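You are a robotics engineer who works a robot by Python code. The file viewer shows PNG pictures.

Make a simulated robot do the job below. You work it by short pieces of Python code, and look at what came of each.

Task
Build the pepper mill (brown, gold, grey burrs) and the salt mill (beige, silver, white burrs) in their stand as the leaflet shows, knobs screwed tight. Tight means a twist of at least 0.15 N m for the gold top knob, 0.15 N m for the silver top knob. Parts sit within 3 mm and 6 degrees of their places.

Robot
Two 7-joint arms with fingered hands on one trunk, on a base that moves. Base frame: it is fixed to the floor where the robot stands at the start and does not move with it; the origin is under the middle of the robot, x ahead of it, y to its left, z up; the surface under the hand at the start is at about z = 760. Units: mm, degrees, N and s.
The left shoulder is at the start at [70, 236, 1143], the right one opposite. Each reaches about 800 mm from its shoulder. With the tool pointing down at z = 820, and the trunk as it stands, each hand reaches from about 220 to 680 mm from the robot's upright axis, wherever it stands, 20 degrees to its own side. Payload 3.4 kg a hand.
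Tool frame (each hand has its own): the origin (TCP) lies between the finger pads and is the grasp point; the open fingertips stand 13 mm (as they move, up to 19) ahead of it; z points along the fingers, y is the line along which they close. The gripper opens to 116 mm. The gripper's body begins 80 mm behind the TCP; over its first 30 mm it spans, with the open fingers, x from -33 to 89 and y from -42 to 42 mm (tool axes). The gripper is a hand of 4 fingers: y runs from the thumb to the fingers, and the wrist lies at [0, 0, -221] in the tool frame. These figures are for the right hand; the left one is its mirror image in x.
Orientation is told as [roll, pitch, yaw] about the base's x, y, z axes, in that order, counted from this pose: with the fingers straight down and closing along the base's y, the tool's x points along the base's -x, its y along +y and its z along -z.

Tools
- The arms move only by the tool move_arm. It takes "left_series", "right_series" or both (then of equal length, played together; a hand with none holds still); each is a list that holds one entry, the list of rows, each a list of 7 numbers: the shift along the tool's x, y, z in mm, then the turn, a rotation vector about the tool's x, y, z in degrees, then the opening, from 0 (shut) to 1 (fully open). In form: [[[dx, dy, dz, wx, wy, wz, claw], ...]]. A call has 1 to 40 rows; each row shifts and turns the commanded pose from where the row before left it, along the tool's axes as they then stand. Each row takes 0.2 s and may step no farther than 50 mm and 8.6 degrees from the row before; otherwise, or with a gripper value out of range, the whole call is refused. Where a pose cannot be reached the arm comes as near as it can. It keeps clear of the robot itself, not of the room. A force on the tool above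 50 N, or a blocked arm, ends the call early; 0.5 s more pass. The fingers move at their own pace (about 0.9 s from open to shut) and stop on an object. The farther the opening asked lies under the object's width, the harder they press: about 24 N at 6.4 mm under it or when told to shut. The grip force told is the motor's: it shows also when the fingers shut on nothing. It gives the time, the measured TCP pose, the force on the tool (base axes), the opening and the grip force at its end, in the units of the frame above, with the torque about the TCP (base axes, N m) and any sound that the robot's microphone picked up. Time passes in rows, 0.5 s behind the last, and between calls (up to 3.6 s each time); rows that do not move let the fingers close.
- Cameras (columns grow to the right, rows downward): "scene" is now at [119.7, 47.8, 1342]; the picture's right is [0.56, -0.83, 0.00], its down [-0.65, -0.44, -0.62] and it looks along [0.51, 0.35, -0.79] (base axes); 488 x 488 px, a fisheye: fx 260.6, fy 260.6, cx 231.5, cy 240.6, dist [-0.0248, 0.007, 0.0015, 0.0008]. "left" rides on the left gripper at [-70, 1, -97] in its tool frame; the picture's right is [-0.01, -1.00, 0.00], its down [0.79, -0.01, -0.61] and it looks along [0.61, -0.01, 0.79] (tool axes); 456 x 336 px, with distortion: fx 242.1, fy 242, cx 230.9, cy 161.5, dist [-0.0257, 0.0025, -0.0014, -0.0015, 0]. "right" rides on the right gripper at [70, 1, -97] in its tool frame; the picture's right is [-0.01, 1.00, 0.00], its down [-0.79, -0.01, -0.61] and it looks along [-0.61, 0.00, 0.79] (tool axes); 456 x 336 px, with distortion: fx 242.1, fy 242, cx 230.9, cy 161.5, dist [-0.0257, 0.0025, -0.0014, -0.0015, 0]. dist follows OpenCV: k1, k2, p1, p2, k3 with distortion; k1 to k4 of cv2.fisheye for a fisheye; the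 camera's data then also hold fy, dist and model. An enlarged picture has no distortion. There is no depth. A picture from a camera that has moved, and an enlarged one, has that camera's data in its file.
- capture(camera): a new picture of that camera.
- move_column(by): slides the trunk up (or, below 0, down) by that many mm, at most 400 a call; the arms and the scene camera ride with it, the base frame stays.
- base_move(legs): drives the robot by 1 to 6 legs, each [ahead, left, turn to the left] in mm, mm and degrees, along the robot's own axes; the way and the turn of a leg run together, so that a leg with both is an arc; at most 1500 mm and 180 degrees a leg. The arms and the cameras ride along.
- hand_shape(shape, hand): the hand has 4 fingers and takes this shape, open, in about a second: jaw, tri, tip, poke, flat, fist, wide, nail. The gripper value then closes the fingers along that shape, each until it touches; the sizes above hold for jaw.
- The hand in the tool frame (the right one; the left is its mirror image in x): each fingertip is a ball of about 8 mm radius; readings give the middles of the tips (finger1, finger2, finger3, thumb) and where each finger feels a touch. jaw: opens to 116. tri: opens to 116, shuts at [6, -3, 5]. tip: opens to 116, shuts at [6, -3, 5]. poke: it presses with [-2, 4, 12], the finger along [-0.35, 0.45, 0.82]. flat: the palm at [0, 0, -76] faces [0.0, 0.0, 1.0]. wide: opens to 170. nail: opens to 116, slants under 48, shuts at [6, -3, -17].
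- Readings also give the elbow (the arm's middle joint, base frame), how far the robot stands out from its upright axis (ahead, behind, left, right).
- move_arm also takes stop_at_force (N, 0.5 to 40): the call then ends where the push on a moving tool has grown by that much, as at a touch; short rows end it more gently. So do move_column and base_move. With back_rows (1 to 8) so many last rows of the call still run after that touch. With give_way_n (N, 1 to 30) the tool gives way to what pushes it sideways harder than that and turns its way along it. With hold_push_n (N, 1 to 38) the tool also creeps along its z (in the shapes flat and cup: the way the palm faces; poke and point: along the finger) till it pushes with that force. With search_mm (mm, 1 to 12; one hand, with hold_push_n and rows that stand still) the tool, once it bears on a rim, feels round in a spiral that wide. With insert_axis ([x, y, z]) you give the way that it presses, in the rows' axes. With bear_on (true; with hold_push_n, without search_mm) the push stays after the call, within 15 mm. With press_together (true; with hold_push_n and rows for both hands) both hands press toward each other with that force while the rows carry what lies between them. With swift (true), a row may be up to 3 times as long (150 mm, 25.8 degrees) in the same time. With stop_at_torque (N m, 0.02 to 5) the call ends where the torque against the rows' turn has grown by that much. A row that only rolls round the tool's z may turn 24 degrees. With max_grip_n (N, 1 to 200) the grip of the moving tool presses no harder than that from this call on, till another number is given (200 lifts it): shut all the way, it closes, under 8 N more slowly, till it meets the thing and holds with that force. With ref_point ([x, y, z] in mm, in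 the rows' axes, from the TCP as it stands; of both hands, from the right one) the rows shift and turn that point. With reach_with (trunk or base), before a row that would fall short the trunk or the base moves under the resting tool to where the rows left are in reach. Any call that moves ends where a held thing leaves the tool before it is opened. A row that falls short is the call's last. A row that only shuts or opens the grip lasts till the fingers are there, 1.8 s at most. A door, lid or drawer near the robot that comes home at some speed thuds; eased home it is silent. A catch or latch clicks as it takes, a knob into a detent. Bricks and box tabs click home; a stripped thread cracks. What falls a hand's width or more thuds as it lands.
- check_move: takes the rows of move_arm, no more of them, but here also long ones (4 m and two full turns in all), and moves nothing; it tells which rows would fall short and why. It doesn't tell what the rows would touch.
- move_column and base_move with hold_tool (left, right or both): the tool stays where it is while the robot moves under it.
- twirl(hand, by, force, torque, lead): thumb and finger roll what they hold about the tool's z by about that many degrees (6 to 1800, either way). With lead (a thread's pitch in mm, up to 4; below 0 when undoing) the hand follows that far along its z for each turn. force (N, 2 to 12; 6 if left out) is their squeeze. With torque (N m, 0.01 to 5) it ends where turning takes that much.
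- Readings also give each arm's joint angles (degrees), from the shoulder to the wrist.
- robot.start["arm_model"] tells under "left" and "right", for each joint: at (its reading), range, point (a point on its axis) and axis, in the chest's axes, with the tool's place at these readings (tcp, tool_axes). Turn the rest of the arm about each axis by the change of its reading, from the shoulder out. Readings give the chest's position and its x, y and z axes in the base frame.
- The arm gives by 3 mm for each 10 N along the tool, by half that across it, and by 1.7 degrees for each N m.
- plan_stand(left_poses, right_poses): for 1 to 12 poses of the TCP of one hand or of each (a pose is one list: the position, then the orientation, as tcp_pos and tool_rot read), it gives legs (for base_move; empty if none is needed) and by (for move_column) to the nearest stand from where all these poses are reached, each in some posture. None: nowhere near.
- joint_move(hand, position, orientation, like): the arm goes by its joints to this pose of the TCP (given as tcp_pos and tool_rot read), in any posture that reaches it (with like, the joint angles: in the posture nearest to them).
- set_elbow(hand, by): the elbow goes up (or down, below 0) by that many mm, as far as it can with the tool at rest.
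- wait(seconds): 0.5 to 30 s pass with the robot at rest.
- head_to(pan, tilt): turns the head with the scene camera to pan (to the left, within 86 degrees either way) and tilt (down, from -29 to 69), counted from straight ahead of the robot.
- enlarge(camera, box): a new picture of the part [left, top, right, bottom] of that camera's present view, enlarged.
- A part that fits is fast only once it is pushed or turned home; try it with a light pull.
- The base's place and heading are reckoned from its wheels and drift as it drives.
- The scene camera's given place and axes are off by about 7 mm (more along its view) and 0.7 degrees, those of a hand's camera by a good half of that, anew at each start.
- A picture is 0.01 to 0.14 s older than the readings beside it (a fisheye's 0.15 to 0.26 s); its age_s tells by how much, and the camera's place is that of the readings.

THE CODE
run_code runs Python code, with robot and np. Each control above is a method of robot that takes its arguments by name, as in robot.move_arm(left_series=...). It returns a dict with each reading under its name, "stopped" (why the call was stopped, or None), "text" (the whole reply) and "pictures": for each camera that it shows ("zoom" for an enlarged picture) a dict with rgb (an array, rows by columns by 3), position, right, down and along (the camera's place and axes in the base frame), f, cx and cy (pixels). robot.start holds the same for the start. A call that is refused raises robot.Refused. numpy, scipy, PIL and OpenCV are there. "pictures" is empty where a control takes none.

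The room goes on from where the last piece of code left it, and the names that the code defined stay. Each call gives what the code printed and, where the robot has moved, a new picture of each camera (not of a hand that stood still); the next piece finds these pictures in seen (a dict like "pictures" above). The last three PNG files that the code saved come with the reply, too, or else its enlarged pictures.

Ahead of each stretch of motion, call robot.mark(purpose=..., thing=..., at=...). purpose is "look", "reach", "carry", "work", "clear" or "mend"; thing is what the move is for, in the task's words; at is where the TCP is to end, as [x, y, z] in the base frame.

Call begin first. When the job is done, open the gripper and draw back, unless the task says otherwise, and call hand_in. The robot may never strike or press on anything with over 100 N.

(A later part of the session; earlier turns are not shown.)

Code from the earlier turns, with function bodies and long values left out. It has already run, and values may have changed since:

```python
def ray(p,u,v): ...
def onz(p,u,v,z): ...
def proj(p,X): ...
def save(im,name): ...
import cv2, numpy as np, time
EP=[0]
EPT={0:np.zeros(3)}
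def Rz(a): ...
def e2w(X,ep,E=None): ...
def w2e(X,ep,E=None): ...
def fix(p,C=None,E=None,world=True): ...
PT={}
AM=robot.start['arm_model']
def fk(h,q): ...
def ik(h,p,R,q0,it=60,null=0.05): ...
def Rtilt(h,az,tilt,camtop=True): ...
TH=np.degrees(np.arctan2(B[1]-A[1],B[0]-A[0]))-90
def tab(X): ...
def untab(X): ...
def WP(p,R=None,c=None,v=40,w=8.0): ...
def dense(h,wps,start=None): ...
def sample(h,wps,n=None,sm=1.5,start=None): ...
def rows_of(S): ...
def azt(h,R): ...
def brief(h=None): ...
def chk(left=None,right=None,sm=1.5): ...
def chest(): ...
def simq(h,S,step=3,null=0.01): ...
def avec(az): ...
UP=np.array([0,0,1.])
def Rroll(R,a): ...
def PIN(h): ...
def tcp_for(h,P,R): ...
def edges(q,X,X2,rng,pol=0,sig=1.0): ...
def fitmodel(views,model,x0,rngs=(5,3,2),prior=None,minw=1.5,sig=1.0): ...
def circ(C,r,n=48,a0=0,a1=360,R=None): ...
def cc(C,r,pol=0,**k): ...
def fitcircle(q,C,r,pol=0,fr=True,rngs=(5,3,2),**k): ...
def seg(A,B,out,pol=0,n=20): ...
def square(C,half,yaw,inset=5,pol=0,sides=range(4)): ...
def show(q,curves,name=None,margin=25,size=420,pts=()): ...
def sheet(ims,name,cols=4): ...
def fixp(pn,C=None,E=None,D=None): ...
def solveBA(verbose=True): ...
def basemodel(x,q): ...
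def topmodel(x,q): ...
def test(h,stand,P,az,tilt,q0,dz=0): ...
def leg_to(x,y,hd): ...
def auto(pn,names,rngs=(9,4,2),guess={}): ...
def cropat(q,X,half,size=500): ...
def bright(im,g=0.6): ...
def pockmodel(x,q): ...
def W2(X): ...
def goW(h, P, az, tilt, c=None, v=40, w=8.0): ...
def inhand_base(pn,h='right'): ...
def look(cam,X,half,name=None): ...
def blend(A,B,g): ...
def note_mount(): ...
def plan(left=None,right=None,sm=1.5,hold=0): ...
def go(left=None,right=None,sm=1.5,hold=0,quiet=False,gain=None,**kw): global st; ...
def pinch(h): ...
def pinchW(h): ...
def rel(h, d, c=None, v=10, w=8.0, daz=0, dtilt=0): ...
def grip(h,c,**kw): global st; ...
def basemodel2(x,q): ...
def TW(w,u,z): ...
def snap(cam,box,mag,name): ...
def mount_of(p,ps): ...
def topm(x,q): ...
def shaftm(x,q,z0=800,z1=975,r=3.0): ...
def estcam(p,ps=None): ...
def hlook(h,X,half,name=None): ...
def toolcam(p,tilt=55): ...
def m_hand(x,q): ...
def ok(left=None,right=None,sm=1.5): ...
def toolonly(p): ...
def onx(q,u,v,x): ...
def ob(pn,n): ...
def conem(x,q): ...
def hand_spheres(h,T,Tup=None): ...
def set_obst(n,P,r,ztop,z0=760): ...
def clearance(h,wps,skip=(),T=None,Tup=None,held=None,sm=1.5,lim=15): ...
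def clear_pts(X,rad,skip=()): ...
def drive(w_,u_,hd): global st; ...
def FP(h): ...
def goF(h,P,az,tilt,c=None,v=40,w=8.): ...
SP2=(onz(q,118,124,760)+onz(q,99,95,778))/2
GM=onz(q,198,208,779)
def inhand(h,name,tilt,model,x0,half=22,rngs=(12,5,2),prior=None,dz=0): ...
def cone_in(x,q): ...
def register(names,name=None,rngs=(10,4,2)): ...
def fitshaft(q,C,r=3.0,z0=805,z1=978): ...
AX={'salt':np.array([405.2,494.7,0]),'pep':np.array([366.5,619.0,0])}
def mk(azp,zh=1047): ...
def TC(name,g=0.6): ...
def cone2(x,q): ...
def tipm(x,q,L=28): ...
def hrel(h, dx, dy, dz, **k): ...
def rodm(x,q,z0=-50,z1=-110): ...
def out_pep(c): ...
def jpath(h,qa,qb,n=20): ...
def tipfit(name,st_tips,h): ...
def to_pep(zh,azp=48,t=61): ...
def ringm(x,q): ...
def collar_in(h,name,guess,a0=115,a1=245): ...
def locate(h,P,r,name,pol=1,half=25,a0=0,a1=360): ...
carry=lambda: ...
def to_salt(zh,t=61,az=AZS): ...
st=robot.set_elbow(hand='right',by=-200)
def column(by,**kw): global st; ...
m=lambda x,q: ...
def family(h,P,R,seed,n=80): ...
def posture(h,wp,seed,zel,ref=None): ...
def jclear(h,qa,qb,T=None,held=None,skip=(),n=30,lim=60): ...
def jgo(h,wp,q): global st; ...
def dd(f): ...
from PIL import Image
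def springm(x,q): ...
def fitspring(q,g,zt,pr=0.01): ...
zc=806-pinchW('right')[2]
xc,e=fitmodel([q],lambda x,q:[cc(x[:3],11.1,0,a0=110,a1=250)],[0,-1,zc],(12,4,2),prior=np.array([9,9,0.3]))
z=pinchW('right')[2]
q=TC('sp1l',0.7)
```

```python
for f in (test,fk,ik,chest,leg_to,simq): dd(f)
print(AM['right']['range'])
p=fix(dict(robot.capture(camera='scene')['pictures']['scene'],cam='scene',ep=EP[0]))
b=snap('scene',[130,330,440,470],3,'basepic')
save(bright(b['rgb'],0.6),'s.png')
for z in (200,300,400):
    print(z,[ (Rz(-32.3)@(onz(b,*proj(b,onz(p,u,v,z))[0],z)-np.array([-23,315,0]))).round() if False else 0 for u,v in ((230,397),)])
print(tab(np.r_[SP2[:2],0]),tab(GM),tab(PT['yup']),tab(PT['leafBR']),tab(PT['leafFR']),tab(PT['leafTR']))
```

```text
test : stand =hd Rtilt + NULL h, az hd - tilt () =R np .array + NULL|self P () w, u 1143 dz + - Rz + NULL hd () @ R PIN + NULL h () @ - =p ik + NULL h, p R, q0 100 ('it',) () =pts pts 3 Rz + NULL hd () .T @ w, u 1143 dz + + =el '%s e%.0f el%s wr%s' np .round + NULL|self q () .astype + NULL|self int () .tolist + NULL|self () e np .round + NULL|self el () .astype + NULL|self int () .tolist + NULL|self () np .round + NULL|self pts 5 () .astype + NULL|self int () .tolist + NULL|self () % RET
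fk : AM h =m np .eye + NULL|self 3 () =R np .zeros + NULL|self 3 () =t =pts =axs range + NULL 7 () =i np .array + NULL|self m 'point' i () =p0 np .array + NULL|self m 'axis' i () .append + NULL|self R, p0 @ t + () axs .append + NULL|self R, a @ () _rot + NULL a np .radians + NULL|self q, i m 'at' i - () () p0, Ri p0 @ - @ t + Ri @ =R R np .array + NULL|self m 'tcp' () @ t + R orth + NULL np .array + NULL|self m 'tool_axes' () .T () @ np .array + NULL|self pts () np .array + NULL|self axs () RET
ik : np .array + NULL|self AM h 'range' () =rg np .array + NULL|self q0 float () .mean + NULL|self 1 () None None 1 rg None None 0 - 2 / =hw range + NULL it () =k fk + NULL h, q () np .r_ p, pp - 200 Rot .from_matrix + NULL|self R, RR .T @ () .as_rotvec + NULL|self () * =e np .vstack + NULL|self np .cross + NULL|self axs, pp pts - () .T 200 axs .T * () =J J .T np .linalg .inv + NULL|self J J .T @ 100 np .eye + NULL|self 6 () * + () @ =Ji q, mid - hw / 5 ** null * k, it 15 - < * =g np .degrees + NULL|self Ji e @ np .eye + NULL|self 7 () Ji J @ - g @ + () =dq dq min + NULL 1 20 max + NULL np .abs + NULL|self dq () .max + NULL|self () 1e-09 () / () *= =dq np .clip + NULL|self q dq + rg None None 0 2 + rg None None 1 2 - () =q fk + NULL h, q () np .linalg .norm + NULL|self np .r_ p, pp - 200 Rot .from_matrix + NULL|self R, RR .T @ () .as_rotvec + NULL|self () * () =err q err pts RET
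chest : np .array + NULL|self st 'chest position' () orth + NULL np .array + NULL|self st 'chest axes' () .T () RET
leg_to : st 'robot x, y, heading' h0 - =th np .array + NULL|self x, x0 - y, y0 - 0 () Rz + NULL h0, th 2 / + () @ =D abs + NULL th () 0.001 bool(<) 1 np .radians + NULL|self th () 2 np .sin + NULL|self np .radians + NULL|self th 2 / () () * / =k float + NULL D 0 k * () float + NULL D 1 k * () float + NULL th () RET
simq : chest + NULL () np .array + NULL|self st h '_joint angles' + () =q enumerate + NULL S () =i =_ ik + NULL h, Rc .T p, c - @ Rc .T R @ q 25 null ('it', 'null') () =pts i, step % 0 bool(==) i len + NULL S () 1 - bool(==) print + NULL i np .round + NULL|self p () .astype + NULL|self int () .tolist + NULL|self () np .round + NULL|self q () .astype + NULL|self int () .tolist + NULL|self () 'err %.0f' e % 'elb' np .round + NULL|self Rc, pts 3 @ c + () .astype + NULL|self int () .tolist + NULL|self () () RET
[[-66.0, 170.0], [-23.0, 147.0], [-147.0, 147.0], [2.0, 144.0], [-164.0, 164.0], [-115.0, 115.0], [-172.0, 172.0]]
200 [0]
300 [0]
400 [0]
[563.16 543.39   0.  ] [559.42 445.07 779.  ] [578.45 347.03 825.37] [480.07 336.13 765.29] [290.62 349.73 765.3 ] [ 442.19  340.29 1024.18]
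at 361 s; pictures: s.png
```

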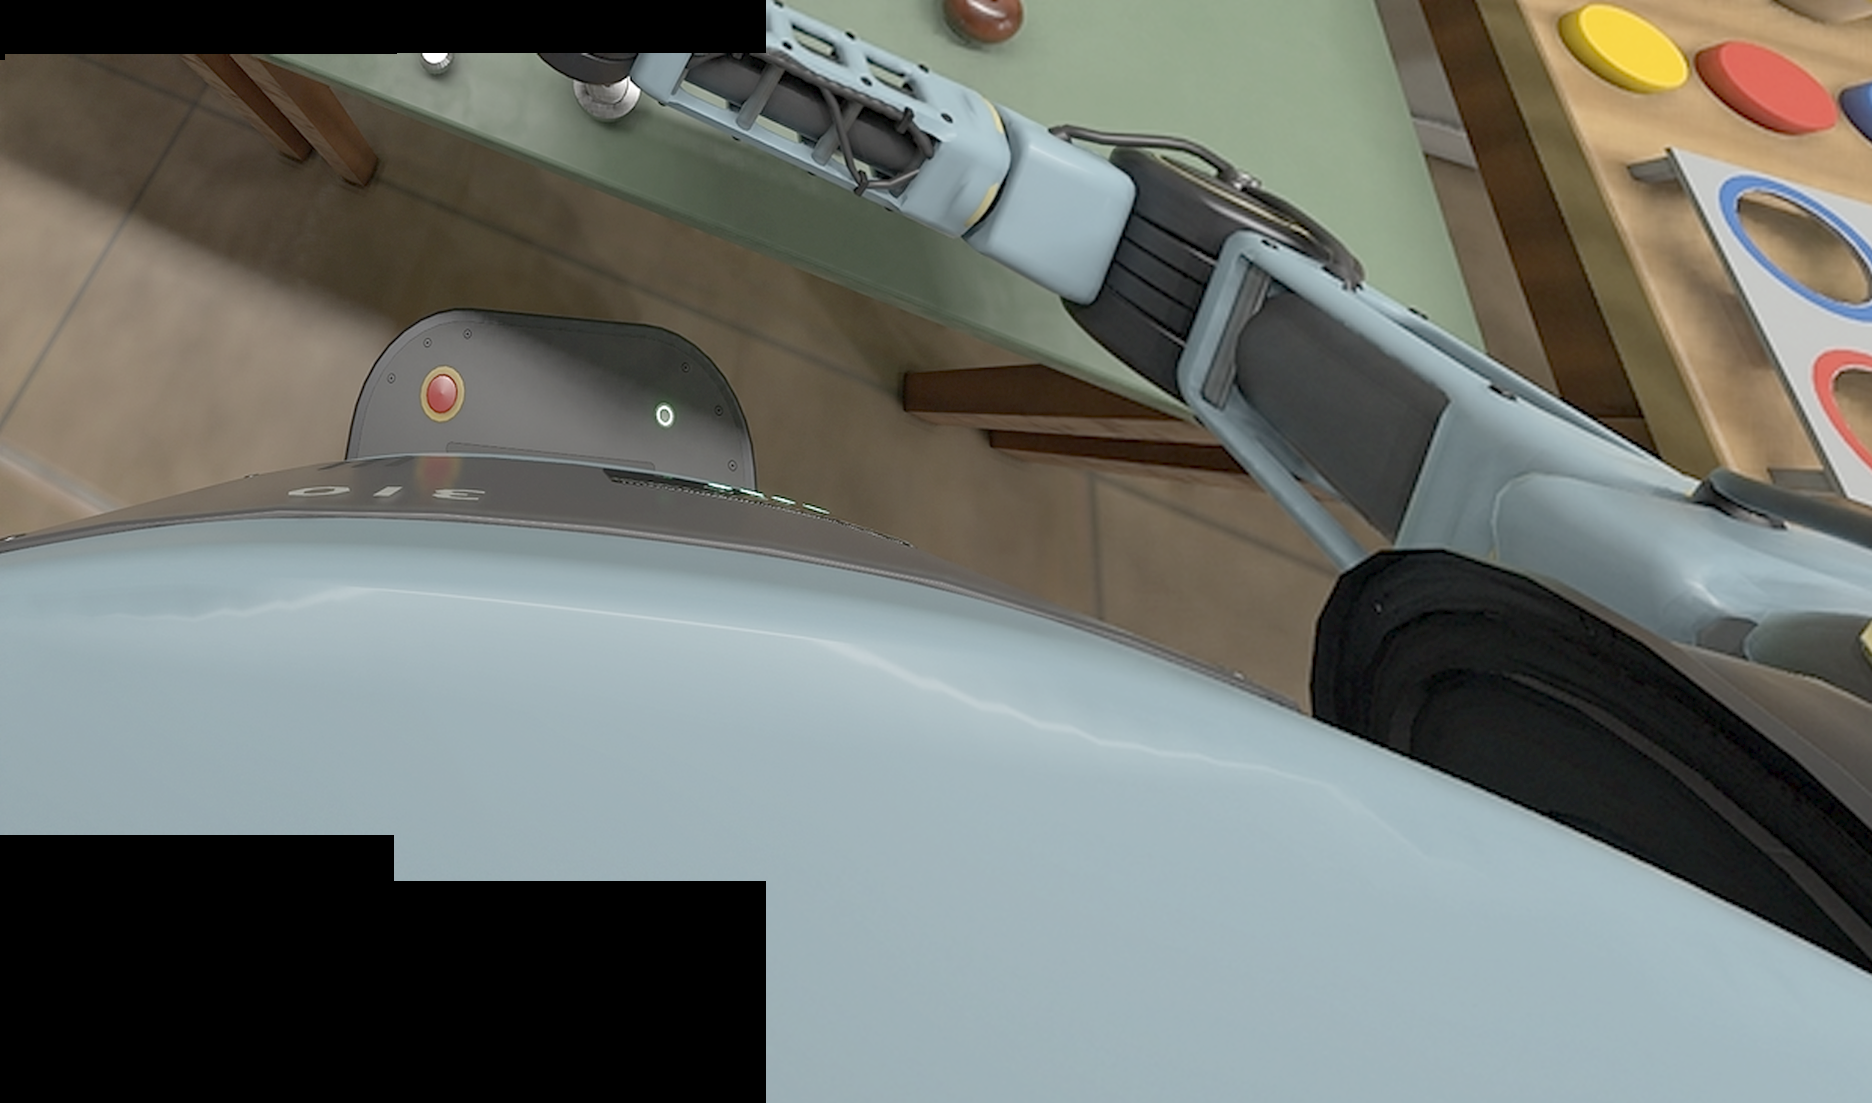

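```python
print(b['rgb'].shape)
def robxy(X): 
    X=w2e(X,EP[0]); x,y,hd=st['robot x, y, heading']; return ((X-np.array([x,y,0]))@Rz(hd)).round()
for z in (200,250,300):
    print(z,[robxy(onz(b,u,v,z)).tolist() for u,v in ((345,460),(380,345),(455,308),(555,315),(660,326),(730,390),(755,485))])
print('leg',tab(onz(b,905,372,0)).round(),tab(onz(b,905,411,0)).round(),tab(onz(b,990,430,0)).round(), 'left leg',tab(onz(b,360,185,0)).round(),tab(onz(b,378,162,0)).round())
for z in (1150,1050,950,850,760):
    print('chest front',z,robxy(onz(b,450,455,z)))
print('cam',robxy(b['position']))
def armclear(h,stand,q,dz=0,T=20,skip=(),lim=40):
    w_,u_,hd=stand
    p,R,pts,_=fk(h,q)
    Rw=Rz(hd+TH); c=untab([w_,u_,1143+dz])
    H=hand_spheres(h,T)
    X=np.vstack([p+H[:,:3]@R.T,np.linspace(pts[3],pts[5],7),np.linspace(pts[1],pts[3],6)])
    rad=np.r_[H[:,3],(60,50,45,45,45,45,45),[60]*6]
    o=clear_pts(X@Rw.T+c,rad,skip)
    return {k:round(float(v)) for k,v in o.items() if v<lim}, tab(Rw@pts[3]+c).round()
def solve_at(h,stand,Pt,al,tilt,seed,dz=0,front=False):
    w_,u_,hd=stand
    R=Rtilt(h,al-hd,tilt)
    p=(np.array(Pt,float)-[w_,u_,1143+dz])@Rz(hd)-R@(FP(h) if front else PIN(h))
    q,e,pts=ik(h,p,R,seed,it=120)
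    return q,e
seed=[25,36,-16,66,76,-30,48]
for stand in ((-120,300,35),(-150,300,35),(-170,300,45),(-170,330,50),(-190,330,55),(-200,350,60),(-170,380,50)):
    for al in (65,75,85):
        q,e=solve_at('right',stand,(563,543,769),al,61,seed)
        print(stand,al,q.round().astype(int).tolist(),round(e),armclear('right',stand,q,skip=('spring2','table')))
```

```text
(1103, 1872, 3)
200 [[73.0, 230.0, 200.0], [177.0, 212.0, 200.0], [219.0, 129.0, 200.0], [221.0, 8.0, 200.0], [220.0, -118.0, 200.0], [166.0, -197.0, 200.0], [86.0, -218.0, 200.0]]
250 [[76.0, 220.0, 250.0], [175.0, 204.0, 250.0], [216.0, 124.0, 250.0], [218.0, 8.0, 250.0], [217.0, -112.0, 250.0], [165.0, -188.0, 250.0], [89.0, -208.0, 250.0]]
300 [[79.0, 211.0, 300.0], [174.0, 195.0, 300.0], [212.0, 119.0, 300.0], [214.0, 9.0, 300.0], [213.0, -106.0, 300.0], [164.0, -178.0, 300.0], [91.0, -197.0, 300.0]]
leg [73. 72.  0.] [30. 69.  0.] [ 47. -37.   0.] left leg [ 31. 880.   0.] [ 70. 869.   0.]
chest front 1150 [ 132.   33. 1150.]
chest front 1050 [ 128.   42. 1050.]
chest front 950 [123.  50. 950.]
chest front 850 [118.  59. 850.]
chest front 760 [113.  67. 760.]
cam [ 142.   17. 1342.]
(-120, 300, 35) 65 [35, 22, -29, 59, 69, -30, 49] 0 ({'gmid': 5, 'leaflet': 1, 'wall': 29}, array([263., 167., 947.]))
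(-120, 300, 35) 75 [40, 19, -24, 48, 83, -41, 25] 0 ({'yup': 26, 'gmid': 5, 'leaflet': 13, 'wall': 23}, array([272., 187., 959.]))
(-120, 300, 35) 85 [51, 15, -19, 25, 89, -53, 3] 0 ({'yup': 14, 'gmid': 5, 'leaflet': 8, 'wall': 19}, array([291., 224., 997.]))
(-150, 300, 35) 65 [42, 18, -26, 45, 76, -32, 35] 0 ({'gmid': 5, 'leaflet': -12, 'wall': 29}, array([244., 196., 964.]))
(-150, 300, 35) 75 [51, 14, -18, 25, 86, -44, 9] 0 ({'yup': 26, 'gmid': 5, 'leaflet': -3, 'wall': 23}, array([260., 227., 997.]))
(-150, 300, 35) 85 [63, 11, -22, 4, 96, -54, -9] 28 ({'yup': 26, 'gmid': 9, 'leaflet': -9}, array([ 272.,  255., 1043.]))
(-170, 300, 45) 65 [31, 30, -16, 55, 77, -33, 39] 0 ({'gmid': 5, 'leaflet': -10, 'wall': 29}, array([244., 192., 952.]))
(-170, 300, 45) 75 [38, 28, -12, 42, 87, -45, 17] 0 ({'yup': 26, 'gmid': 5, 'leaflet': 2, 'wall': 23}, array([255., 217., 969.]))
(-170, 300, 45) 85 [58, 24, -9, 7, 90, -57, -9] 5 ({'yup': 17, 'gmid': 6, 'leaflet': -17, 'wall': 24}, array([ 283.,  268., 1035.]))
(-170, 330, 50) 65 [17, 39, -8, 67, 81, -33, 41] 0 ({'gmid': 5, 'leaflet': -8, 'wall': 29}, array([245., 189., 947.]))
(-170, 330, 50) 75 [24, 37, -4, 56, 90, -46, 21] 0 ({'yup': 26, 'gmid': 5, 'leaflet': 5, 'wall': 23}, array([254., 213., 953.]))
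(-170, 330, 50) 85 [35, 35, -3, 38, 93, -59, 5] 0 ({'yup': 14, 'gmid': 5, 'leaflet': -2, 'wall': 19}, array([273., 246., 976.]))
(-190, 330, 55) 65 [13, 42, 0, 64, 86, -34, 36] 0 ({'gmid': 5, 'leaflet': -14, 'wall': 29}, array([236., 203., 951.]))
(-190, 330, 55) 75 [21, 40, 3, 52, 93, -48, 17] 0 ({'yup': 26, 'gmid': 5, 'leaflet': -1, 'wall': 23}, array([246., 229., 958.]))
(-190, 330, 55) 85 [35, 39, 2, 32, 94, -62, 1] 0 ({'yup': 14, 'gmid': 5, 'leaflet': -14, 'wall': 19}, array([269., 267., 986.]))
(-200, 350, 60) 65 [1, 45, 13, 66, 92, -36, 32] 0 ({'gmid': 5, 'leaflet': -20, 'wall': 29}, array([227., 218., 954.]))
(-200, 350, 60) 75 [10, 44, 15, 54, 97, -51, 15] 0 ({'yup': 26, 'gmid': 5, 'leaflet': -6, 'wall': 23}, array([239., 245., 958.]))
(-200, 350, 60) 85 [25, 45, 11, 35, 98, -64, 0] 0 ({'yup': 14, 'gmid': 5, 'leaflet': -21, 'wall': 19}, array([264., 282., 983.]))
(-170, 380, 50) 65 [8, 43, 0, 71, 87, -35, 37] 0 ({'gmid': 5, 'leaflet': -14, 'wall': 29}, array([234., 204., 947.]))
(-170, 380, 50) 75 [15, 40, 3, 61, 94, -49, 19] 0 ({'yup': 26, 'gmid': 5, 'leaflet': 0, 'wall': 23}, array([245., 228., 950.]))
(-170, 380, 50) 85 [26, 39, 2, 45, 96, -62, 5] 0 ({'yup': 14, 'gmid': 5, 'leaflet': -8, 'wall': 19}, array([266., 259., 967.]))
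at 361 s; pictures: none, as the robot has not moved
```

```python
pl=robot.capture(camera='left')['pictures']['left']
Image.fromarray(bright(pl['rgb'],0.6)).resize((912,672)).save('s.png')
def fam_at(h,p,R,q0,n=40):
    rg=np.array(AM[h]['range']); out=[]
    for sg in (1,-1):
        q=q0.copy(); prev=None
        for k in range(n):
            pp,RR,pts,axs=fk(h,q)
            J=np.vstack([np.cross(axs,pp-pts).T,200*axs.T])
            v=np.linalg.svd(J)[2][-1]
            v=v*(sg*np.sign(v[2]+1e-9) if prev is None else np.sign(v@prev)); prev=v
            out.append(q.copy())
            q,e,_=ik(h,p,R,q+5*v,it=4,null=0)
            if e>1 or (q<=rg[:,0]+2.01).any() or (q>=rg[:,1]-2.01).any(): break
    return out
def parts_clear(h,stand,q,dz=0,T=20,key='leaflet'):
    w_,u_,hd=stand
    p,R,pts,_=fk(h,q)
    Rw=Rz(hd+TH); c=untab([w_,u_,1143+dz])
    H=hand_spheres(h,T)
    G={'hand':(p+H[:-4,:3]@R.T,H[:-4,3]),'wrist':(p+H[-4:,:3]@R.T,H[-4:,3]),'fore':(np.linspace(pts[3],pts[5],7),np.array((60,50,45,45,45,45,45)))}
    return {k:round(float(clear_pts(X@Rw.T+c,r,())[key])) for k,(X,r) in G.items()}
for stand in ((-120,300,35),(-140,280,40),(-150,280,45),(-160,280,50)):
    for al,ti in ((75,61),(80,61),(75,70)):
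        q,e=solve_at('right',stand,(563,543,769),al,ti,seed)
        if e>1: print(stand,al,'no'); continue
        p,R,_,_=fk('right',q)
        F=fam_at('right',p,R,q)
        s=[]
        for f in sorted(F,key=lambda f:f[1])[::max(1,len(F)//5)]:
            s.append((f.round().astype(int).tolist(),parts_clear('right',stand,f),armclear('right',stand,f)[1].tolist()))
        print(stand,al,ti); [print('    ',k) for k in s[:4]]
```

```text
(-120, 300, 35) 75 61
     ([62, -17, 89, 48, -7, -65, -13], {'hand': 116, 'wrist': 66, 'fore': -22}, [238.0, 324.0, 1019.0])
     ([53, -15, 67, 48, 9, -65, -4], {'hand': 116, 'wrist': 66, 'fore': -24}, [229.0, 310.0, 990.0])
     ([41, -4, 28, 48, 39, -59, 12], {'hand': 116, 'wrist': 66, 'fore': -12}, [232.0, 261.0, 952.0])
     ([38, 15, -13, 48, 74, -45, 24], {'hand': 116, 'wrist': 66, 'fore': 9}, [262.0, 199.0, 952.0])
(-120, 300, 35) 80 61
     ([64, -12, 92, 39, -11, -67, -15], {'hand': 122, 'wrist': 80, 'fore': -32}, [258.0, 307.0, 1023.0])
     ([72, -10, 113, 39, -29, -64, -22], {'hand': 122, 'wrist': 80, 'fore': -33}, [270.0, 308.0, 1046.0])
     ([46, -1, 31, 39, 39, -62, 5], {'hand': 122, 'wrist': 80, 'fore': -12}, [251.0, 259.0, 969.0])
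     ([43, 14, -11, 39, 77, -50, 14], {'hand': 122, 'wrist': 80, 'fore': 12}, [272.0, 211.0, 967.0])
(-120, 300, 35) 75 70
     ([60, -14, 92, 44, 3, -67, -21], {'hand': 121, 'wrist': 79, 'fore': -26}, [242.0, 311.0, 1007.0])
     ([69, -12, 113, 44, -14, -67, -30], {'hand': 121, 'wrist': 79, 'fore': -27}, [258.0, 314.0, 1033.0])
     ([41, -5, 38, 44, 45, -60, -2], {'hand': 121, 'wrist': 79, 'fore': -6}, [229.0, 263.0, 951.0])
     ([36, 11, -3, 44, 82, -46, 6], {'hand': 121, 'wrist': 79, 'fore': 20}, [249.0, 206.0, 942.0])
(-140, 280, 40) 75 61
     ([63, -10, 90, 43, -7, -63, -12], {'hand': 116, 'wrist': 66, 'fore': -22}, [239.0, 313.0, 1018.0])
     ([54, -8, 68, 43, 10, -63, -3], {'hand': 116, 'wrist': 66, 'fore': -22}, [232.0, 299.0, 992.0])
     ([44, 1, 33, 43, 39, -58, 10], {'hand': 116, 'wrist': 66, 'fore': -11}, [234.0, 259.0, 962.0])
     ([40, 17, -9, 43, 75, -45, 21], {'hand': 116, 'wrist': 66, 'fore': 7}, [260.0, 205.0, 960.0])
(-140, 280, 40) 80 61
     ([63, -4, 90, 33, -8, -64, -13], {'hand': 122, 'wrist': 80, 'fore': -27}, [260.0, 290.0, 1020.0])
     ([57, -2, 68, 33, 10, -64, -6], {'hand': 122, 'wrist': 80, 'fore': -23}, [255.0, 281.0, 1002.0])
     ([49, 4, 36, 33, 38, -60, 3], {'hand': 122, 'wrist': 80, 'fore': -11}, [256.0, 257.0, 983.0])
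     ([46, 16, -6, 33, 77, -50, 10], {'hand': 122, 'wrist': 80, 'fore': 8}, [272.0, 219.0, 980.0])
(-140, 280, 40) 75 70
     ([59, -7, 90, 39, 6, -65, -20], {'hand': 121, 'wrist': 79, 'fore': -21}, [242.0, 298.0, 1003.0])
     ([67, -6, 112, 39, -12, -65, -27], {'hand': 121, 'wrist': 79, 'fore': -23}, [255.0, 302.0, 1026.0])
     ([44, -1, 44, 39, 45, -59, -4], {'hand': 121, 'wrist': 79, 'fore': -5}, [233.0, 261.0, 961.0])
     ([38, 13, 2, 39, 82, -46, 4], {'hand': 121, 'wrist': 79, 'fore': 18}, [249.0, 211.0, 951.0])
(-150, 280, 45) 75 61
     ([62, -7, 91, 48, -5, -67, -12], {'hand': 116, 'wrist': 66, 'fore': -23}, [234.0, 334.0, 1013.0])
     ([71, -5, 112, 48, -22, -65, -22], {'hand': 116, 'wrist': 66, 'fore': -24}, [249.0, 339.0, 1045.0])
     ([40, 4, 35, 48, 40, -60, 11], {'hand': 116, 'wrist': 66, 'fore': -16}, [229.0, 269.0, 950.0])
     ([35, 23, -5, 48, 76, -46, 23], {'hand': 116, 'wrist': 66, 'fore': 8}, [258.0, 205.0, 951.0])
(-150, 280, 45) 80 61
     ([62, -1, 90, 40, -6, -69, -14], {'hand': 122, 'wrist': 80, 'fore': -35}, [253.0, 315.0, 1015.0])
     ([70, 0, 111, 40, -24, -67, -21], {'hand': 122, 'wrist': 80, 'fore': -35}, [264.0, 320.0, 1040.0])
     ([45, 7, 38, 40, 40, -64, 5], {'hand': 122, 'wrist': 80, 'fore': -17}, [248.0, 268.0, 967.0])
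     ([40, 22, -3, 40, 78, -51, 13], {'hand': 122, 'wrist': 80, 'fore': 9}, [268.0, 218.0, 966.0])
(-150, 280, 45) 75 70
     ([58, -4, 92, 45, 7, -69, -19], {'hand': 121, 'wrist': 79, 'fore': -28}, [237.0, 319.0, 999.0])
     ([67, -2, 112, 45, -10, -69, -28], {'hand': 121, 'wrist': 79, 'fore': -30}, [252.0, 325.0, 1027.0])
     ([41, 2, 47, 45, 46, -61, -3], {'hand': 121, 'wrist': 79, 'fore': -10}, [226.0, 273.0, 950.0])
     ([33, 18, 7, 45, 83, -47, 6], {'hand': 121, 'wrist': 79, 'fore': 18}, [245.0, 213.0, 941.0])
(-160, 280, 50) 75 61
     ([59, -3, 89, 52, 0, -71, -11], {'hand': 116, 'wrist': 66, 'fore': -23}, [229.0, 350.0, 1003.0])
     ([49, -1, 69, 52, 17, -70, -1], {'hand': 116, 'wrist': 66, 'fore': -26}, [221.0, 328.0, 972.0])
     ([37, 8, 39, 52, 42, -63, 12], {'hand': 116, 'wrist': 66, 'fore': -20}, [224.0, 278.0, 941.0])
     ([29, 28, 0, 52, 78, -46, 23], {'hand': 116, 'wrist': 66, 'fore': 7}, [256.0, 206.0, 946.0])
(-160, 280, 50) 80 61
     ([61, 2, 92, 45, -4, -73, -14], {'hand': 122, 'wrist': 80, 'fore': -36}, [249.0, 336.0, 1011.0])
     ([70, 4, 112, 45, -23, -71, -22], {'hand': 122, 'wrist': 80, 'fore': -34}, [262.0, 341.0, 1040.0])
     ([41, 11, 42, 45, 42, -66, 6], {'hand': 122, 'wrist': 80, 'fore': -22}, [242.0, 279.0, 957.0])
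     ([34, 27, 2, 45, 80, -52, 15], {'hand': 122, 'wrist': 80, 'fore': 8}, [265.0, 220.0, 958.0])
(-160, 280, 50) 75 70
     ([56, 0, 90, 49, 11, -73, -18], {'hand': 121, 'wrist': 79, 'fore': -32}, [232.0, 336.0, 990.0])
     ([66, 1, 111, 49, -7, -73, -27], {'hand': 121, 'wrist': 79, 'fore': -32}, [248.0, 345.0, 1021.0])
     ([74, 6, 130, 49, -25, -71, -36], {'hand': 121, 'wrist': 79, 'fore': -33}, [268.0, 340.0, 1051.0])
     ([28, 22, 12, 49, 84, -48, 7], {'hand': 121, 'wrist': 79, 'fore': 17}, [241.0, 217.0, 935.0])
at 361 s; pictures: s.png
```

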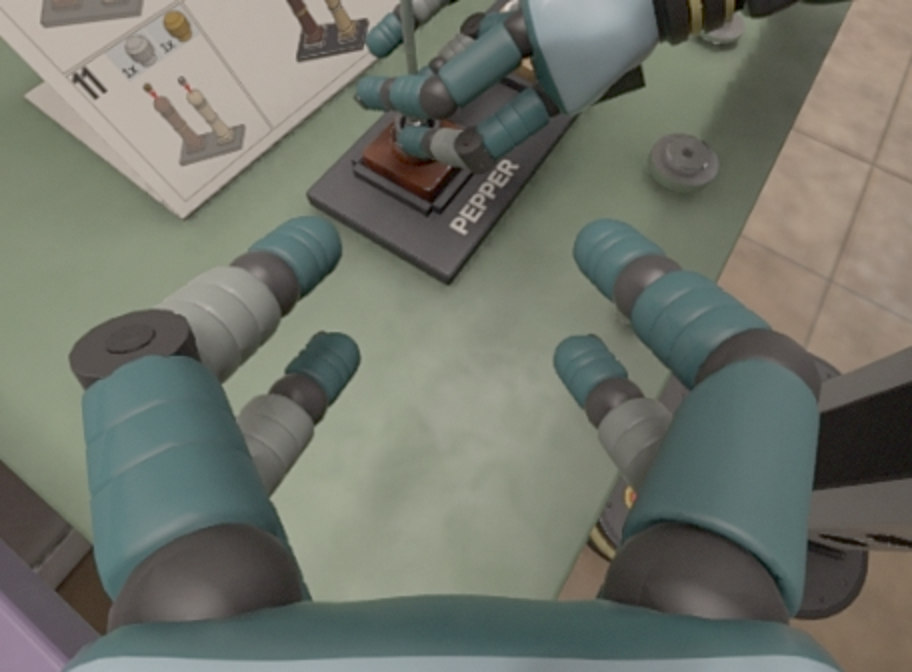

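```python
ql=dict(pl,cam='left',ep=EP[0]); ql=fix(ql)
C=robxy(ql['position']); print(C)
x0,y0,hd=st['robot x, y, heading']
def rr(u,v): 
    d=ray(ql,u,v); d=d[1] if isinstance(d,tuple) else d
    return np.array(d)@Rz(hd+EPT[EP[0]][2])
D=[rr(454,v) for v in (168.5,189,243,267,275)]
print(np.round(D,3))
for i,j in ((0,3),(1,2)):
    s=[D[i][1]/D[i][0],D[j][1]/D[j][0]]
    # y_i = Cy+s_i*(x-Cx); y_i+y_j=0
    x=C[0]-2*C[1]/(s[0]+s[1]); print('front x',x,'half',C[1]+s[1]*(x-C[0]),'z',C[2]+D[i][2]/D[i][0]*(x-C[0]))
```

```text
[ 396.  262. 1035.]
[[-0.58 -0.47 -0.67]
 [-0.59 -0.41 -0.69]
 [-0.63 -0.26 -0.73]
 [-0.64 -0.2  -0.75]
 [-0.64 -0.17 -0.75]]
front x -70.48218782645631 half 118.17609556899387 z 497.2297761800986
front x -73.18909977980047 half 65.26959625527368 z 491.4240722428849
at 361 s; pictures: none, as the robot has not moved
```

```python
bl=snap('left',[280,150,456,336],4,'basel')
save(bright(bl['rgb'],0.6),'s.png')
for z in (0,60,120,200,250):
    print(z,[robxy(onz(ql,u,v,z)).tolist() for u,v in ((295,268),(305,280),(298,258),(316,248),(433,285),(420,305),(415,182))])
```

```text
0 [[138.0, 189.0, 0.0], [91.0, 219.0, 0.0], [134.0, 149.0, 0.0], [72.0, 89.0, 0.0], [-402.0, 85.0, 0.0], [-353.0, 173.0, 0.0], [-318.0, -338.0, 0.0]]
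60 [[152.0, 193.0, 60.0], [108.0, 222.0, 60.0], [149.0, 155.0, 60.0], [90.0, 99.0, 60.0], [-355.0, 96.0, 60.0], [-309.0, 178.0, 60.0], [-277.0, -303.0, 60.0]]
120 [[167.0, 197.0, 120.0], [126.0, 224.0, 120.0], [164.0, 162.0, 120.0], [109.0, 109.0, 120.0], [-309.0, 106.0, 120.0], [-266.0, 183.0, 120.0], [-236.0, -268.0, 120.0]]
200 [[187.0, 203.0, 200.0], [150.0, 228.0, 200.0], [185.0, 171.0, 200.0], [134.0, 122.0, 200.0], [-248.0, 120.0, 200.0], [-208.0, 190.0, 200.0], [-181.0, -222.0, 200.0]]
250 [[200.0, 207.0, 250.0], [164.0, 230.0, 250.0], [197.0, 176.0, 250.0], [150.0, 131.0, 250.0], [-209.0, 128.0, 250.0], [-172.0, 195.0, 250.0], [-146.0, -193.0, 250.0]]
at 361 s; pictures: s.png
```

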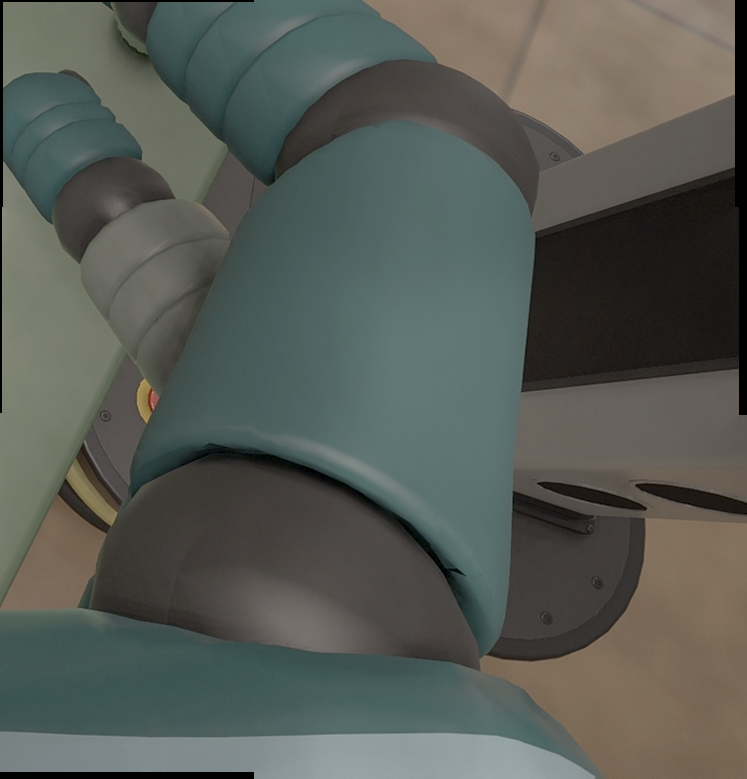

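```python
def stand_now():
    x,y,hd=st['robot x, y, heading']; c=tab(e2w(np.array([x,y,0.]),EP[0])); return (c[0],c[1],hd+EPT[EP[0]][2]-TH)
def body_clear(h,stand,q,dz=0,T=20,skip=(),held=None):
    w_,u_,hd=stand
    p,R,pts,_=fk(h,q)
    Rw=Rz(hd+TH); c=untab([w_,u_,1143+dz])
    H=hand_spheres(h,T)
    X=np.vstack([p+H[:,:3]@R.T,np.linspace(pts[3],pts[5],7),np.linspace(pts[1],pts[3],6)])
    rad=np.r_[H[:,3],(60,50,45,45,45,45,45),[60]*6]
    if held:
        X=np.vstack([X]+[p+R@PIN(h)+[0,0,z] for z,r in held]); rad=np.r_[rad,[r for z,r in held]]
    return clear_pts(X@Rw.T+c,rad,skip), tab(Rw@pts[3]+c), tab(Rw@(p+R@PIN(h))+c)
def tpath(h,stand,q0,pts,dz=0,T=20,skip=(),held=None,lim=25,null=0.01,step=25,verbose=True):
    """pts: list of (w,u,z,alpha,tilt) pinch poses in the table frame; follows them from q0"""
    w_,u_,hd=stand; q=np.array(q0,float); best={}
    p,R,_,_=fk(h,q); P=Rz(hd)@(p+R@PIN(h))+[w_,u_,1143+dz]; a=azt(h,R); cur=np.r_[P,a[0]+hd,a[1]]
    for j,t in enumerate(pts):
        t=np.array(t,float); n=int(max(np.linalg.norm(t[:3]-cur[:3])/step,np.abs(t[3:]-cur[3:]).max()/5))+1
        emax=0
        for k in range(1,n+1):
            x=cur+(t-cur)*k/n
            R=Rtilt(h,x[3]-hd,x[4]); p=(x[:3]-[w_,u_,1143+dz])@Rz(hd)-R@PIN(h)
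            q,e,_=ik(h,p,R,q,it=25,null=null); emax=max(emax,e)
            o,el,_=body_clear(h,stand,q,dz,T,skip,held)
            for kk,d in o.items():
                if d<best.get(kk,(1e9,))[0]: best[kk]=(d,j-1+k/n)
        cur=t
        if verbose: print('  ',t.round().astype(int).tolist(),q.round().astype(int).tolist(),'err',round(emax),'elb',el.round().astype(int).tolist())
    if verbose: print('   clear',{k:(round(float(d)),round(j,1)) for k,(d,j) in best.items() if d<lim})
    return q
def dpath(h,s0,s1,q,dz=0,T=20,skip=(),held=None,lim=40):
    best={}
    for a in np.linspace(0,1,15):
        s=np.array(s0)*(1-a)+np.array(s1)*a
        o,el,P=body_clear(h,s,q,dz,T,skip,held)
        for kk,d in o.items():
            if d<best.get(kk,(1e9,))[0]: best[kk]=(d,a)
    print(h,'drive: end pinch',P.round(),'elb',el.round(),{k:(round(float(d)),round(j,1)) for k,(d,j) in best.items() if d<lim})
S0=stand_now(); print(S0)
set_obst('pepspring',AX['pep'],6,825)
qR=st['right_joint angles']; qL=st['left_joint angles']
q=tpath('right',S0,qR,[(197,643,837,31,61),(160,600,845,38,61),(140,520,850,41,61),(160,400,860,40,61),(262,245,880,32,61)],skip=('pepspring',))
for S1 in ((-100,305,33),(-80,315,30)):
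    dpath('right',S0,S1,q); dpath('left',S0,S1,qL,T=37)
    q2=tpath('right',S1,q,[(520,320,885,62,61),(555,420,870,75,61),(561,520,820,78,61),(563,543,769,78,61)],T=17,skip=('spring2',))
```

```text
(np.float64(-250.70579656901188), np.float64(474.85427444831555), np.float64(15.096196211462733))
   [197, 643, 837, 31, 61] [27, 17, -68, 112, -19, -72, 150] err 0 elb [18, 247, 908]
   [160, 600, 845, 38, 61] [21, 28, -67, 127, -17, -68, 146] err 0 elb [1, 185, 910]
   [140, 520, 850, 41, 61] [10, 49, -60, 142, -16, -60, 147] err 0 elb [-27, 94, 949]
   [160, 400, 860, 40, 61] [-6, 90, -42, 142, -23, -40, 170] err 86 elb [-34, 3, 1121]
   [262, 245, 880, 32, 61] [80, 110, -112, 132, 9, -9, 156] err 85 elb [-120, -13, 1143]
   clear {'pepshaft': (8, 0.0), 'pepcone': (24, 0.0)}
right drive: end pinch [459. 244. 880.] elb [ 174. -119. 1143.] {}
left drive: end pinch [126. 702. 901.] elb [-302.  780. 1137.] {}
   [520, 320, 885, 62, 61] [15, 88, -38, 112, 101, -9, 66] err 0 elb [259, -71, 1124]
   [555, 420, 870, 75, 61] [32, 56, -37, 88, 99, -37, 47] err 0 elb [295, 18, 1013]
   [561, 520, 820, 78, 61] [42, 34, -43, 66, 93, -38, 38] err 0 elb [308, 121, 982]
   [563, 543, 769, 78, 61] [43, 24, -40, 50, 97, -37, 24] err 0 elb [299, 167, 970]
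   clear {'yup': (21, 3.0), 'gmid': (5, 3.0), 'table': (1, 3.0), 'wall': (24, 3.0)}
right drive: end pinch [475. 225. 880.] elb [ 171. -122. 1143.] {}
left drive: end pinch [167. 700. 901.] elb [-257.  800. 1137.] {}
   [520, 320, 885, 62, 61] [41, 87, -65, 115, 92, -9, 75] err 0 elb [263, -76, 1122]
   [555, 420, 870, 75, 61] [46, 61, -58, 91, 108, -28, 46] err 0 elb [316, 5, 1047]
   [561, 520, 820, 78, 61] [50, 39, -61, 70, 104, -29, 40] err 0 elb [332, 104, 1005]
   [563, 543, 769, 78, 61] [47, 28, -56, 55, 107, -30, 26] err 0 elb [320, 149, 981]
   clear {'yup': (21, 3.0), 'gmid': (5, 3.0), 'table': (1, 3.0), 'wall': (24, 3.0)}
at 361 s; pictures: none, as the robot has not moved
```

```python
A=[(197,643,830,31,61),(155,600,830,45,61),(138,520,828,62,61),(160,430,828,66,61),(240,320,845,55,61),(290,255,865,38,61)]
B=[(190,638,845,31,61),(195,620,1010,36,61),(255,520,1025,44,61),(310,340,985,44,61),(295,255,890,36,61)]
for Pth in (A,B):
    q=tpath('right',S0,qR,Pth,skip=('pepspring',))
    S1=(-100,305,33)
    dpath('right',S0,S1,q)
    q2=tpath('right',S1,q,[(530,325,880,64,61),(555,420,865,76,61),(561,520,815,78,61),(563,543,769,78,61)],T=17,skip=('spring2',))
```

```text
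[197, 643, 830, 31, 61] [27, 17, -68, 111, -20, -71, 151] err 0 elb [17, 246, 907]
   [155, 600, 830, 45, 61] [21, 33, -67, 126, -13, -59, 144] err 0 elb [6, 164, 921]
   [138, 520, 828, 62, 61] [20, 62, -64, 136, 3, -31, 136] err 0 elb [-2, 57, 1006]
   [160, 430, 828, 66, 61] [17, 84, -59, 134, 9, -7, 137] err 0 elb [-25, 10, 1096]
   [240, 320, 845, 55, 61] [77, 97, -113, 124, -12, 7, 167] err 12 elb [-62, -5, 1133]
   [290, 255, 865, 38, 61] [72, 101, -105, 122, 1, -2, 164] err 0 elb [-78, -9, 1143]
   clear {'saltshaft': (21, 1.5), 'pepshaft': (8, 0.0), 'pepcone': (17, 0.0)}
right drive: end pinch [482. 262. 865.] elb [ 213. -102. 1143.] {}
   [530, 325, 880, 64, 61] [-48, 100, 19, 108, 6, 6, 168] err 0 elb [282, -50, 1160]
   [555, 420, 865, 76, 61] [-64, 132, 23, 87, 57, 25, 134] err 20 elb [347, 78, 1203]
   [561, 520, 815, 78, 61] [-64, 145, 22, 74, 79, 31, 126] err 180 elb [350, 137, 1220]
   [563, 543, 769, 78, 61] [-64, 145, 22, 71, 87, 34, 119] err 273 elb [350, 137, 1220]
   clear {'wall': (-12, 1.8)}
   [190, 638, 845, 31, 61] [26, 17, -67, 115, -20, -73, 149] err 0 elb [14, 244, 905]
   [195, 620, 1010, 36, 61] [36, 10, -51, 130, 0, -93, 128] err 0 elb [52, 283, 932]
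   [255, 520, 1025, 44, 61] [29, 29, -25, 135, 30, -81, 112] err 0 elb [44, 182, 940]
   [310, 340, 985, 44, 61] [-2, 46, 15, 128, 65, -62, 83] err 0 elb [-51, 72, 959]
   [295, 255, 890, 36, 61] [-25, 35, 28, 125, 66, -53, 65] err 0 elb [-145, 85, 934]
   clear {'pepshaft': (4, 0.7), 'pepcone': (19, -0.5)}
right drive: end pinch [487. 264. 890.] elb [120. -34. 934.] {'nbtable': (27, np.float64(0.8)), 'nbthings': (-1, np.float64(0.9))}
   [530, 325, 880, 64, 61] [-5, 41, 12, 108, 74, -53, 56] err 0 elb [198, -6, 940]
   [555, 420, 865, 76, 61] [20, 36, -7, 87, 78, -57, 43] err 0 elb [260, 69, 942]
   [561, 520, 815, 78, 61] [34, 22, -18, 65, 73, -50, 35] err 0 elb [276, 155, 944]
   [563, 543, 769, 78, 61] [38, 15, -18, 50, 77, -46, 23] err 0 elb [276, 190, 949]
   clear {'yup': (21, 3.0), 'gmid': (5, 3.0), 'leaflet': (20, 3.0), 'table': (1, 3.0), 'nbthings': (0, -0.8), 'wall': (24, 3.0)}
at 361 s; pictures: none, as the robot has not moved
```

```python
B=[(186,636,845,31,61),(190,615,1010,36,61),(255,520,1028,44,61),(315,350,985,44,61),(340,262,905,36,61)]
q=tpath('right',S0,qR,B,skip=('pepspring',))
p,R,_,_=fk('right',q)
F=fam_at('right',p,R,q)
qs=min(F,key=lambda f:abs(body_clear('right',S0,f)[1][2]-1000)+ (1000 if f[1]<q[1] else 0))
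print(qs.round())
for S1 in ((-100,305,33),(-100,330,36),(-80,340,33)):
  for qq in (q,qs):
    print(S1)
    dpath('right',S0,S1,qq)
    q2=tpath('right',S1,qq,[(548,370,880,70,61),(556,440,858,76,61),(561,520,815,78,61),(563,543,769,78,61)],T=17,skip=('spring2',),lim=40)
  dpath('left',S0,S1,qL,T=37)
```

```text
[186, 636, 845, 31, 61] [25, 17, -68, 116, -20, -74, 149] err 0 elb [12, 242, 904]
   [190, 615, 1010, 36, 61] [35, 11, -51, 132, 0, -94, 128] err 0 elb [50, 280, 930]
   [255, 520, 1028, 44, 61] [29, 28, -24, 135, 31, -82, 112] err 0 elb [45, 185, 940]
   [315, 350, 985, 44, 61] [1, 46, 12, 128, 63, -63, 84] err 0 elb [-42, 78, 955]
   [340, 262, 905, 36, 61] [-13, 40, 22, 118, 65, -53, 69] err 0 elb [-94, 80, 939]
   clear {'pepshaft': (7, -0.5), 'pepcone': (20, -0.5)}
[-22.  56.  19. 118.  70. -39.  77.]
(-100, 305, 33)
right drive: end pinch [528. 284. 905.] elb [170. -23. 939.] {'leaflet': (34, np.float64(0.6)), 'nbtable': (32, np.float64(0.9)), 'nbthings': (4, np.float64(1.0))}
   [548, 370, 880, 70, 61] [9, 41, 1, 98, 77, -55, 51] err 0 elb [236, 25, 944]
   [556, 440, 858, 76, 61] [23, 34, -10, 84, 76, -55, 43] err 0 elb [264, 83, 941]
   [561, 520, 815, 78, 61] [34, 22, -18, 65, 74, -50, 35] err 0 elb [276, 155, 944]
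   [563, 543, 769, 78, 61] [38, 15, -18, 50, 77, -46, 23] err 0 elb [276, 189, 949]
   clear {'yup': (21, 3.0), 'gmid': (5, 3.0), 'leaflet': (20, 3.0), 'table': (1, 3.0), 'nbtable': (34, -0.8), 'nbthings': (7, -0.8), 'wall': (24, 3.0)}
(-100, 305, 33)
right drive: end pinch [528. 284. 905.] elb [188. -68. 997.] {'leaflet': (34, np.float64(0.6))}
   [548, 370, 880, 70, 61] [11, 54, -11, 98, 87, -43, 53] err 0 elb [255, -8, 986]
   [556, 440, 858, 76, 61] [26, 42, -21, 84, 85, -47, 45] err 0 elb [279, 59, 966]
   [561, 520, 815, 78, 61] [36, 27, -28, 65, 82, -45, 37] err 0 elb [290, 138, 958]
   [563, 543, 769, 78, 61] [40, 19, -27, 50, 85, -42, 24] err 0 elb [286, 178, 957]
   clear {'yup': (21, 3.0), 'gmid': (5, 3.0), 'leaflet': (24, 3.0), 'table': (1, 3.0), 'wall': (24, 3.0)}
left drive: end pinch [126. 702. 901.] elb [-302.  780. 1137.] {}
(-100, 330, 36)
right drive: end pinch [528. 342. 905.] elb [187.  17. 939.] {'leaflet': (4, np.float64(0.6)), 'nbtable': (36, np.float64(1.0)), 'nbthings': (16, np.float64(1.0))}
   [548, 370, 880, 70, 61] [-1, 44, 11, 101, 82, -55, 48] err 0 elb [228, 37, 948]
   [556, 440, 858, 76, 61] [14, 39, -3, 89, 80, -56, 42] err 0 elb [260, 88, 942]
   [561, 520, 815, 78, 61] [26, 28, -13, 73, 76, -51, 36] err 0 elb [275, 156, 936]
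   [563, 543, 769, 78, 61] [30, 22, -14, 60, 78, -47, 26] err 0 elb [274, 188, 934]
   clear {'yup': (21, 3.0), 'gmid': (5, 3.0), 'leaflet': (22, 3.0), 'table': (1, 3.0), 'nbthings': (21, -0.7), 'wall': (24, 3.0)}
(-100, 330, 36)
right drive: end pinch [528. 342. 905.] elb [207. -27. 997.] {'leaflet': (4, np.float64(0.6))}
   [548, 370, 880, 70, 61] [-4, 58, 3, 101, 94, -42, 49] err 0 elb [247, 0, 998]
   [556, 440, 858, 76, 61] [16, 49, -14, 89, 90, -46, 43] err 0 elb [277, 61, 973]
   [561, 520, 815, 78, 61] [29, 35, -23, 73, 85, -45, 38] err 0 elb [291, 137, 954]
   [563, 543, 769, 78, 61] [32, 27, -24, 60, 86, -42, 27] err 0 elb [287, 174, 946]
   clear {'yup': (21, 3.0), 'gmid': (5, 3.0), 'leaflet': (26, 3.0), 'table': (1, 3.0), 'wall': (24, 3.0)}
left drive: end pinch [105. 739. 901.] elb [-326.  794. 1137.] {}
(-80, 340, 33)
right drive: end pinch [548. 319. 905.] elb [190.  12. 939.] {'leaflet': (18, np.float64(0.5)), 'nbtable': (35, np.float64(1.0)), 'nbthings': (14, np.float64(1.0))}
   [548, 370, 880, 70, 61] [-1, 43, 9, 104, 80, -55, 49] err 0 elb [231, 34, 944]
   [556, 440, 858, 76, 61] [14, 37, -5, 92, 79, -56, 44] err 0 elb [264, 84, 937]
   [561, 520, 815, 78, 61] [25, 27, -15, 77, 74, -51, 38] err 0 elb [279, 151, 930]
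   [563, 543, 769, 78, 61] [28, 21, -16, 65, 76, -47, 29] err 0 elb [278, 182, 928]
   clear {'yup': (21, 3.0), 'gmid': (5, 3.0), 'leaflet': (25, 3.0), 'table': (1, 3.0), 'nbtable': (37, -0.8), 'nbthings': (17, -0.8), 'wall': (24, 3.0)}
(-80, 340, 33)
right drive: end pinch [548. 319. 905.] elb [208. -33. 997.] {'leaflet': (18, np.float64(0.5))}
   [548, 370, 880, 70, 61] [-2, 57, 0, 104, 91, -42, 51] err 0 elb [250, -4, 994]
   [556, 440, 858, 76, 61] [17, 48, -16, 92, 88, -46, 45] err 0 elb [281, 56, 968]
   [561, 520, 815, 78, 61] [28, 34, -25, 77, 82, -45, 40] err 0 elb [295, 131, 949]
   [563, 543, 769, 78, 61] [30, 26, -26, 65, 84, -42, 30] err 0 elb [292, 166, 940]
   clear {'yup': (21, 3.0), 'gmid': (5, 3.0), 'leaflet': (30, 3.0), 'table': (1, 3.0), 'wall': (24, 3.0)}
left drive: end pinch [146. 737. 901.] elb [-282.  815. 1137.] {}
at 361 s; pictures: none, as the robot has not moved
```

```python
def TP(h,t,c=None,v=40,w=8.0): return goW(h,TW(*t[:3]),t[3]+TH,t[4],c,v,w)
B=[(186,636,845,31,61),(190,615,1010,36,61),(255,520,1028,44,61),(315,350,985,44,61),(330,258,905,36,61)]
Lp=[(10,815,930,-50,61)]
ql2=tpath('left',S0,qL,Lp,T=37,lim=60)
S1=(-85,320,31)
dpath('left',S0,S1,ql2,T=37,lim=90); dpath('left',S1,(-250,350,15),ql2,T=37,lim=90)
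wr=[TP('right',B[0],v=20)]+[TP('right',t,v=45) for t in B[1:]]
wl=[TP('left',Lp[0],v=10)]
print(clearance('right',wr,skip=('pepspring',),lim=30)); 
if ok(left=wl,right=wr):
    robot.mark(purpose='reach',thing='spring',at=[float(v) for v in goW('right',np.r_[SP2[:2],770],95,61)['p']])
    go(left=wl,right=wr)
```

```text
[10, 815, 930, -50, 61] [57, 114, -83, 132, 160, -40, -8] err 0 elb [-383, 952, 1194]
   clear {}
left drive: end pinch [ 73. 719. 930.] elb [-343.  742. 1194.] {}
left drive: end pinch [ 11. 690. 930.] elb [-382.  827. 1194.] {}
right clearance {'pepcone': (3.8, 0.0), 'pepshaft': (8.0, 0.0), 'pepbase': (18.9, 0.0), 'stand': (27.9, 0.0), 'saltshaft': (29.3, 7.5)} of 17
3.7777001144820535
17 rows: every row is in reach
left meas-cmd [ 0.3  -0.52  0.76] [-0.2   0.13 -0.04]
right meas-cmd [ 2.24 -1.38 -1.64] [0.44 0.09 0.21]
left [129.5 714.  949.8] az,tilt,roll [-32.97  61.    -0.24] F [0.0, -0.1, -0.5] T [0.01, 0.01, 0.0] gap 57.5 grip 0.1 q [66, 115, -90, 133, 153, -41, -2] elb [-299.0, 733.5, 1179.2]
right [600.7 282.2 922.4] az,tilt,roll [53.6  61.3  -0.34] F [0.7, 0.2, -0.5] T [-0.01, -0.01, 0.01] gap 24.1 grip 0.1 q [-24, 52, 24, 119, 73, -41, 72] elb [240.1, -53.0, 985.3]
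t 365.6 stopped: None ["left joints allow a turn about the tool's z of: [190.0, -180.0]", "right joints allow a turn about the tool's z of: [140.0, -260.0]"]
at 366 s; pictures: scene, right, left
```

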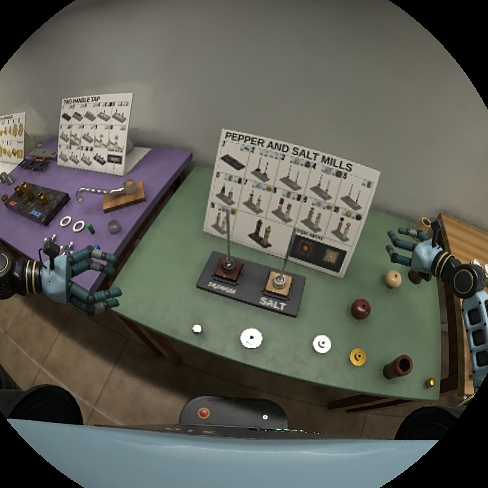

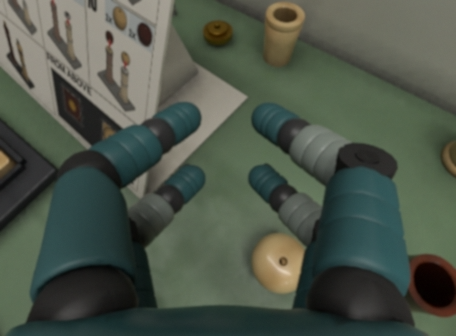

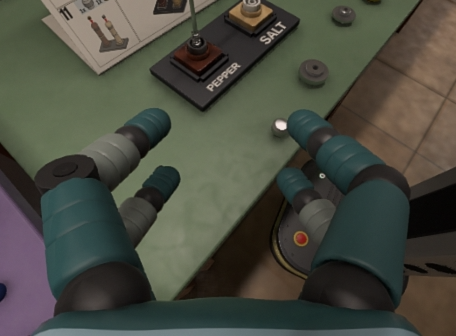

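```python
qR=st['right_joint angles']; qL=st['left_joint angles']
S0=stand_now()
dpath('right',S0,S1,qR,lim=60); dpath('left',S0,S1,qL,T=37,lim=90)
drive(*S1)
print(stand_now()); print(st['text'][-400:])
```

```text
right drive: end pinch [534. 265. 904.] elb [173. -61. 985.] {'leaflet': (49, np.float64(0.6)), 'nbthings': (50, np.float64(0.6))}
left drive: end pinch [ 73. 712. 933.] elb [-351.  737. 1179.] {}
leg [90.08597281063467, -208.91802110014058, 15.903803788537267] -> [179.6 216.9  48.2] None
left [218.2 640.5 949.3] az,tilt,roll [-16.83  60.9   -0.1 ] F [0.3, 0.2, -1.1] T [0.01, -0.01, 0.0] gap 57.5 grip 0.1 q [66, 115, -90, 133, 153, -41, -2] elb [-202.8, 541.8, 1180.5]
right [786.4 355.5 920.7] az,tilt,roll [69.61 61.4  -0.38] F [-0.1, -0.9, -2.0] T [-0.01, 0.0, 0.0] gap 24.1 grip 0.1 q [-25, 52, 24, 119, 73, -41, 72] elb [532.5, -67.4, 985.2]
t 367.8 stopped: None []
(np.float64(-85.92855884158165), np.float64(321.0358362592677), np.float64(30.99619621146274))
 -20.4, 5.1]]
right_joint angles: [-24.6, 51.5, 24.0, 118.8, 72.8, -41.4, 72.2]
right_elbow: [532.5, -67.4, 985.2]
trunk travel left (down, up): [-649.0, 291.0]
robot x, y, heading: [179.6, 216.9, 48.2]
stands out: [543.0, 263.0, 554.0, 527.0]
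chest position: [177.3, 220.0, 1143.4]
chest axes: [[0.6679, 0.7443, -0.0013], [-0.7443, 0.6679, 0.0006], [0.0013, 0.0005, 1.0]]
head pan, tilt: [5.0, 52.0]
at 368 s; pictures: scene, right, left
```

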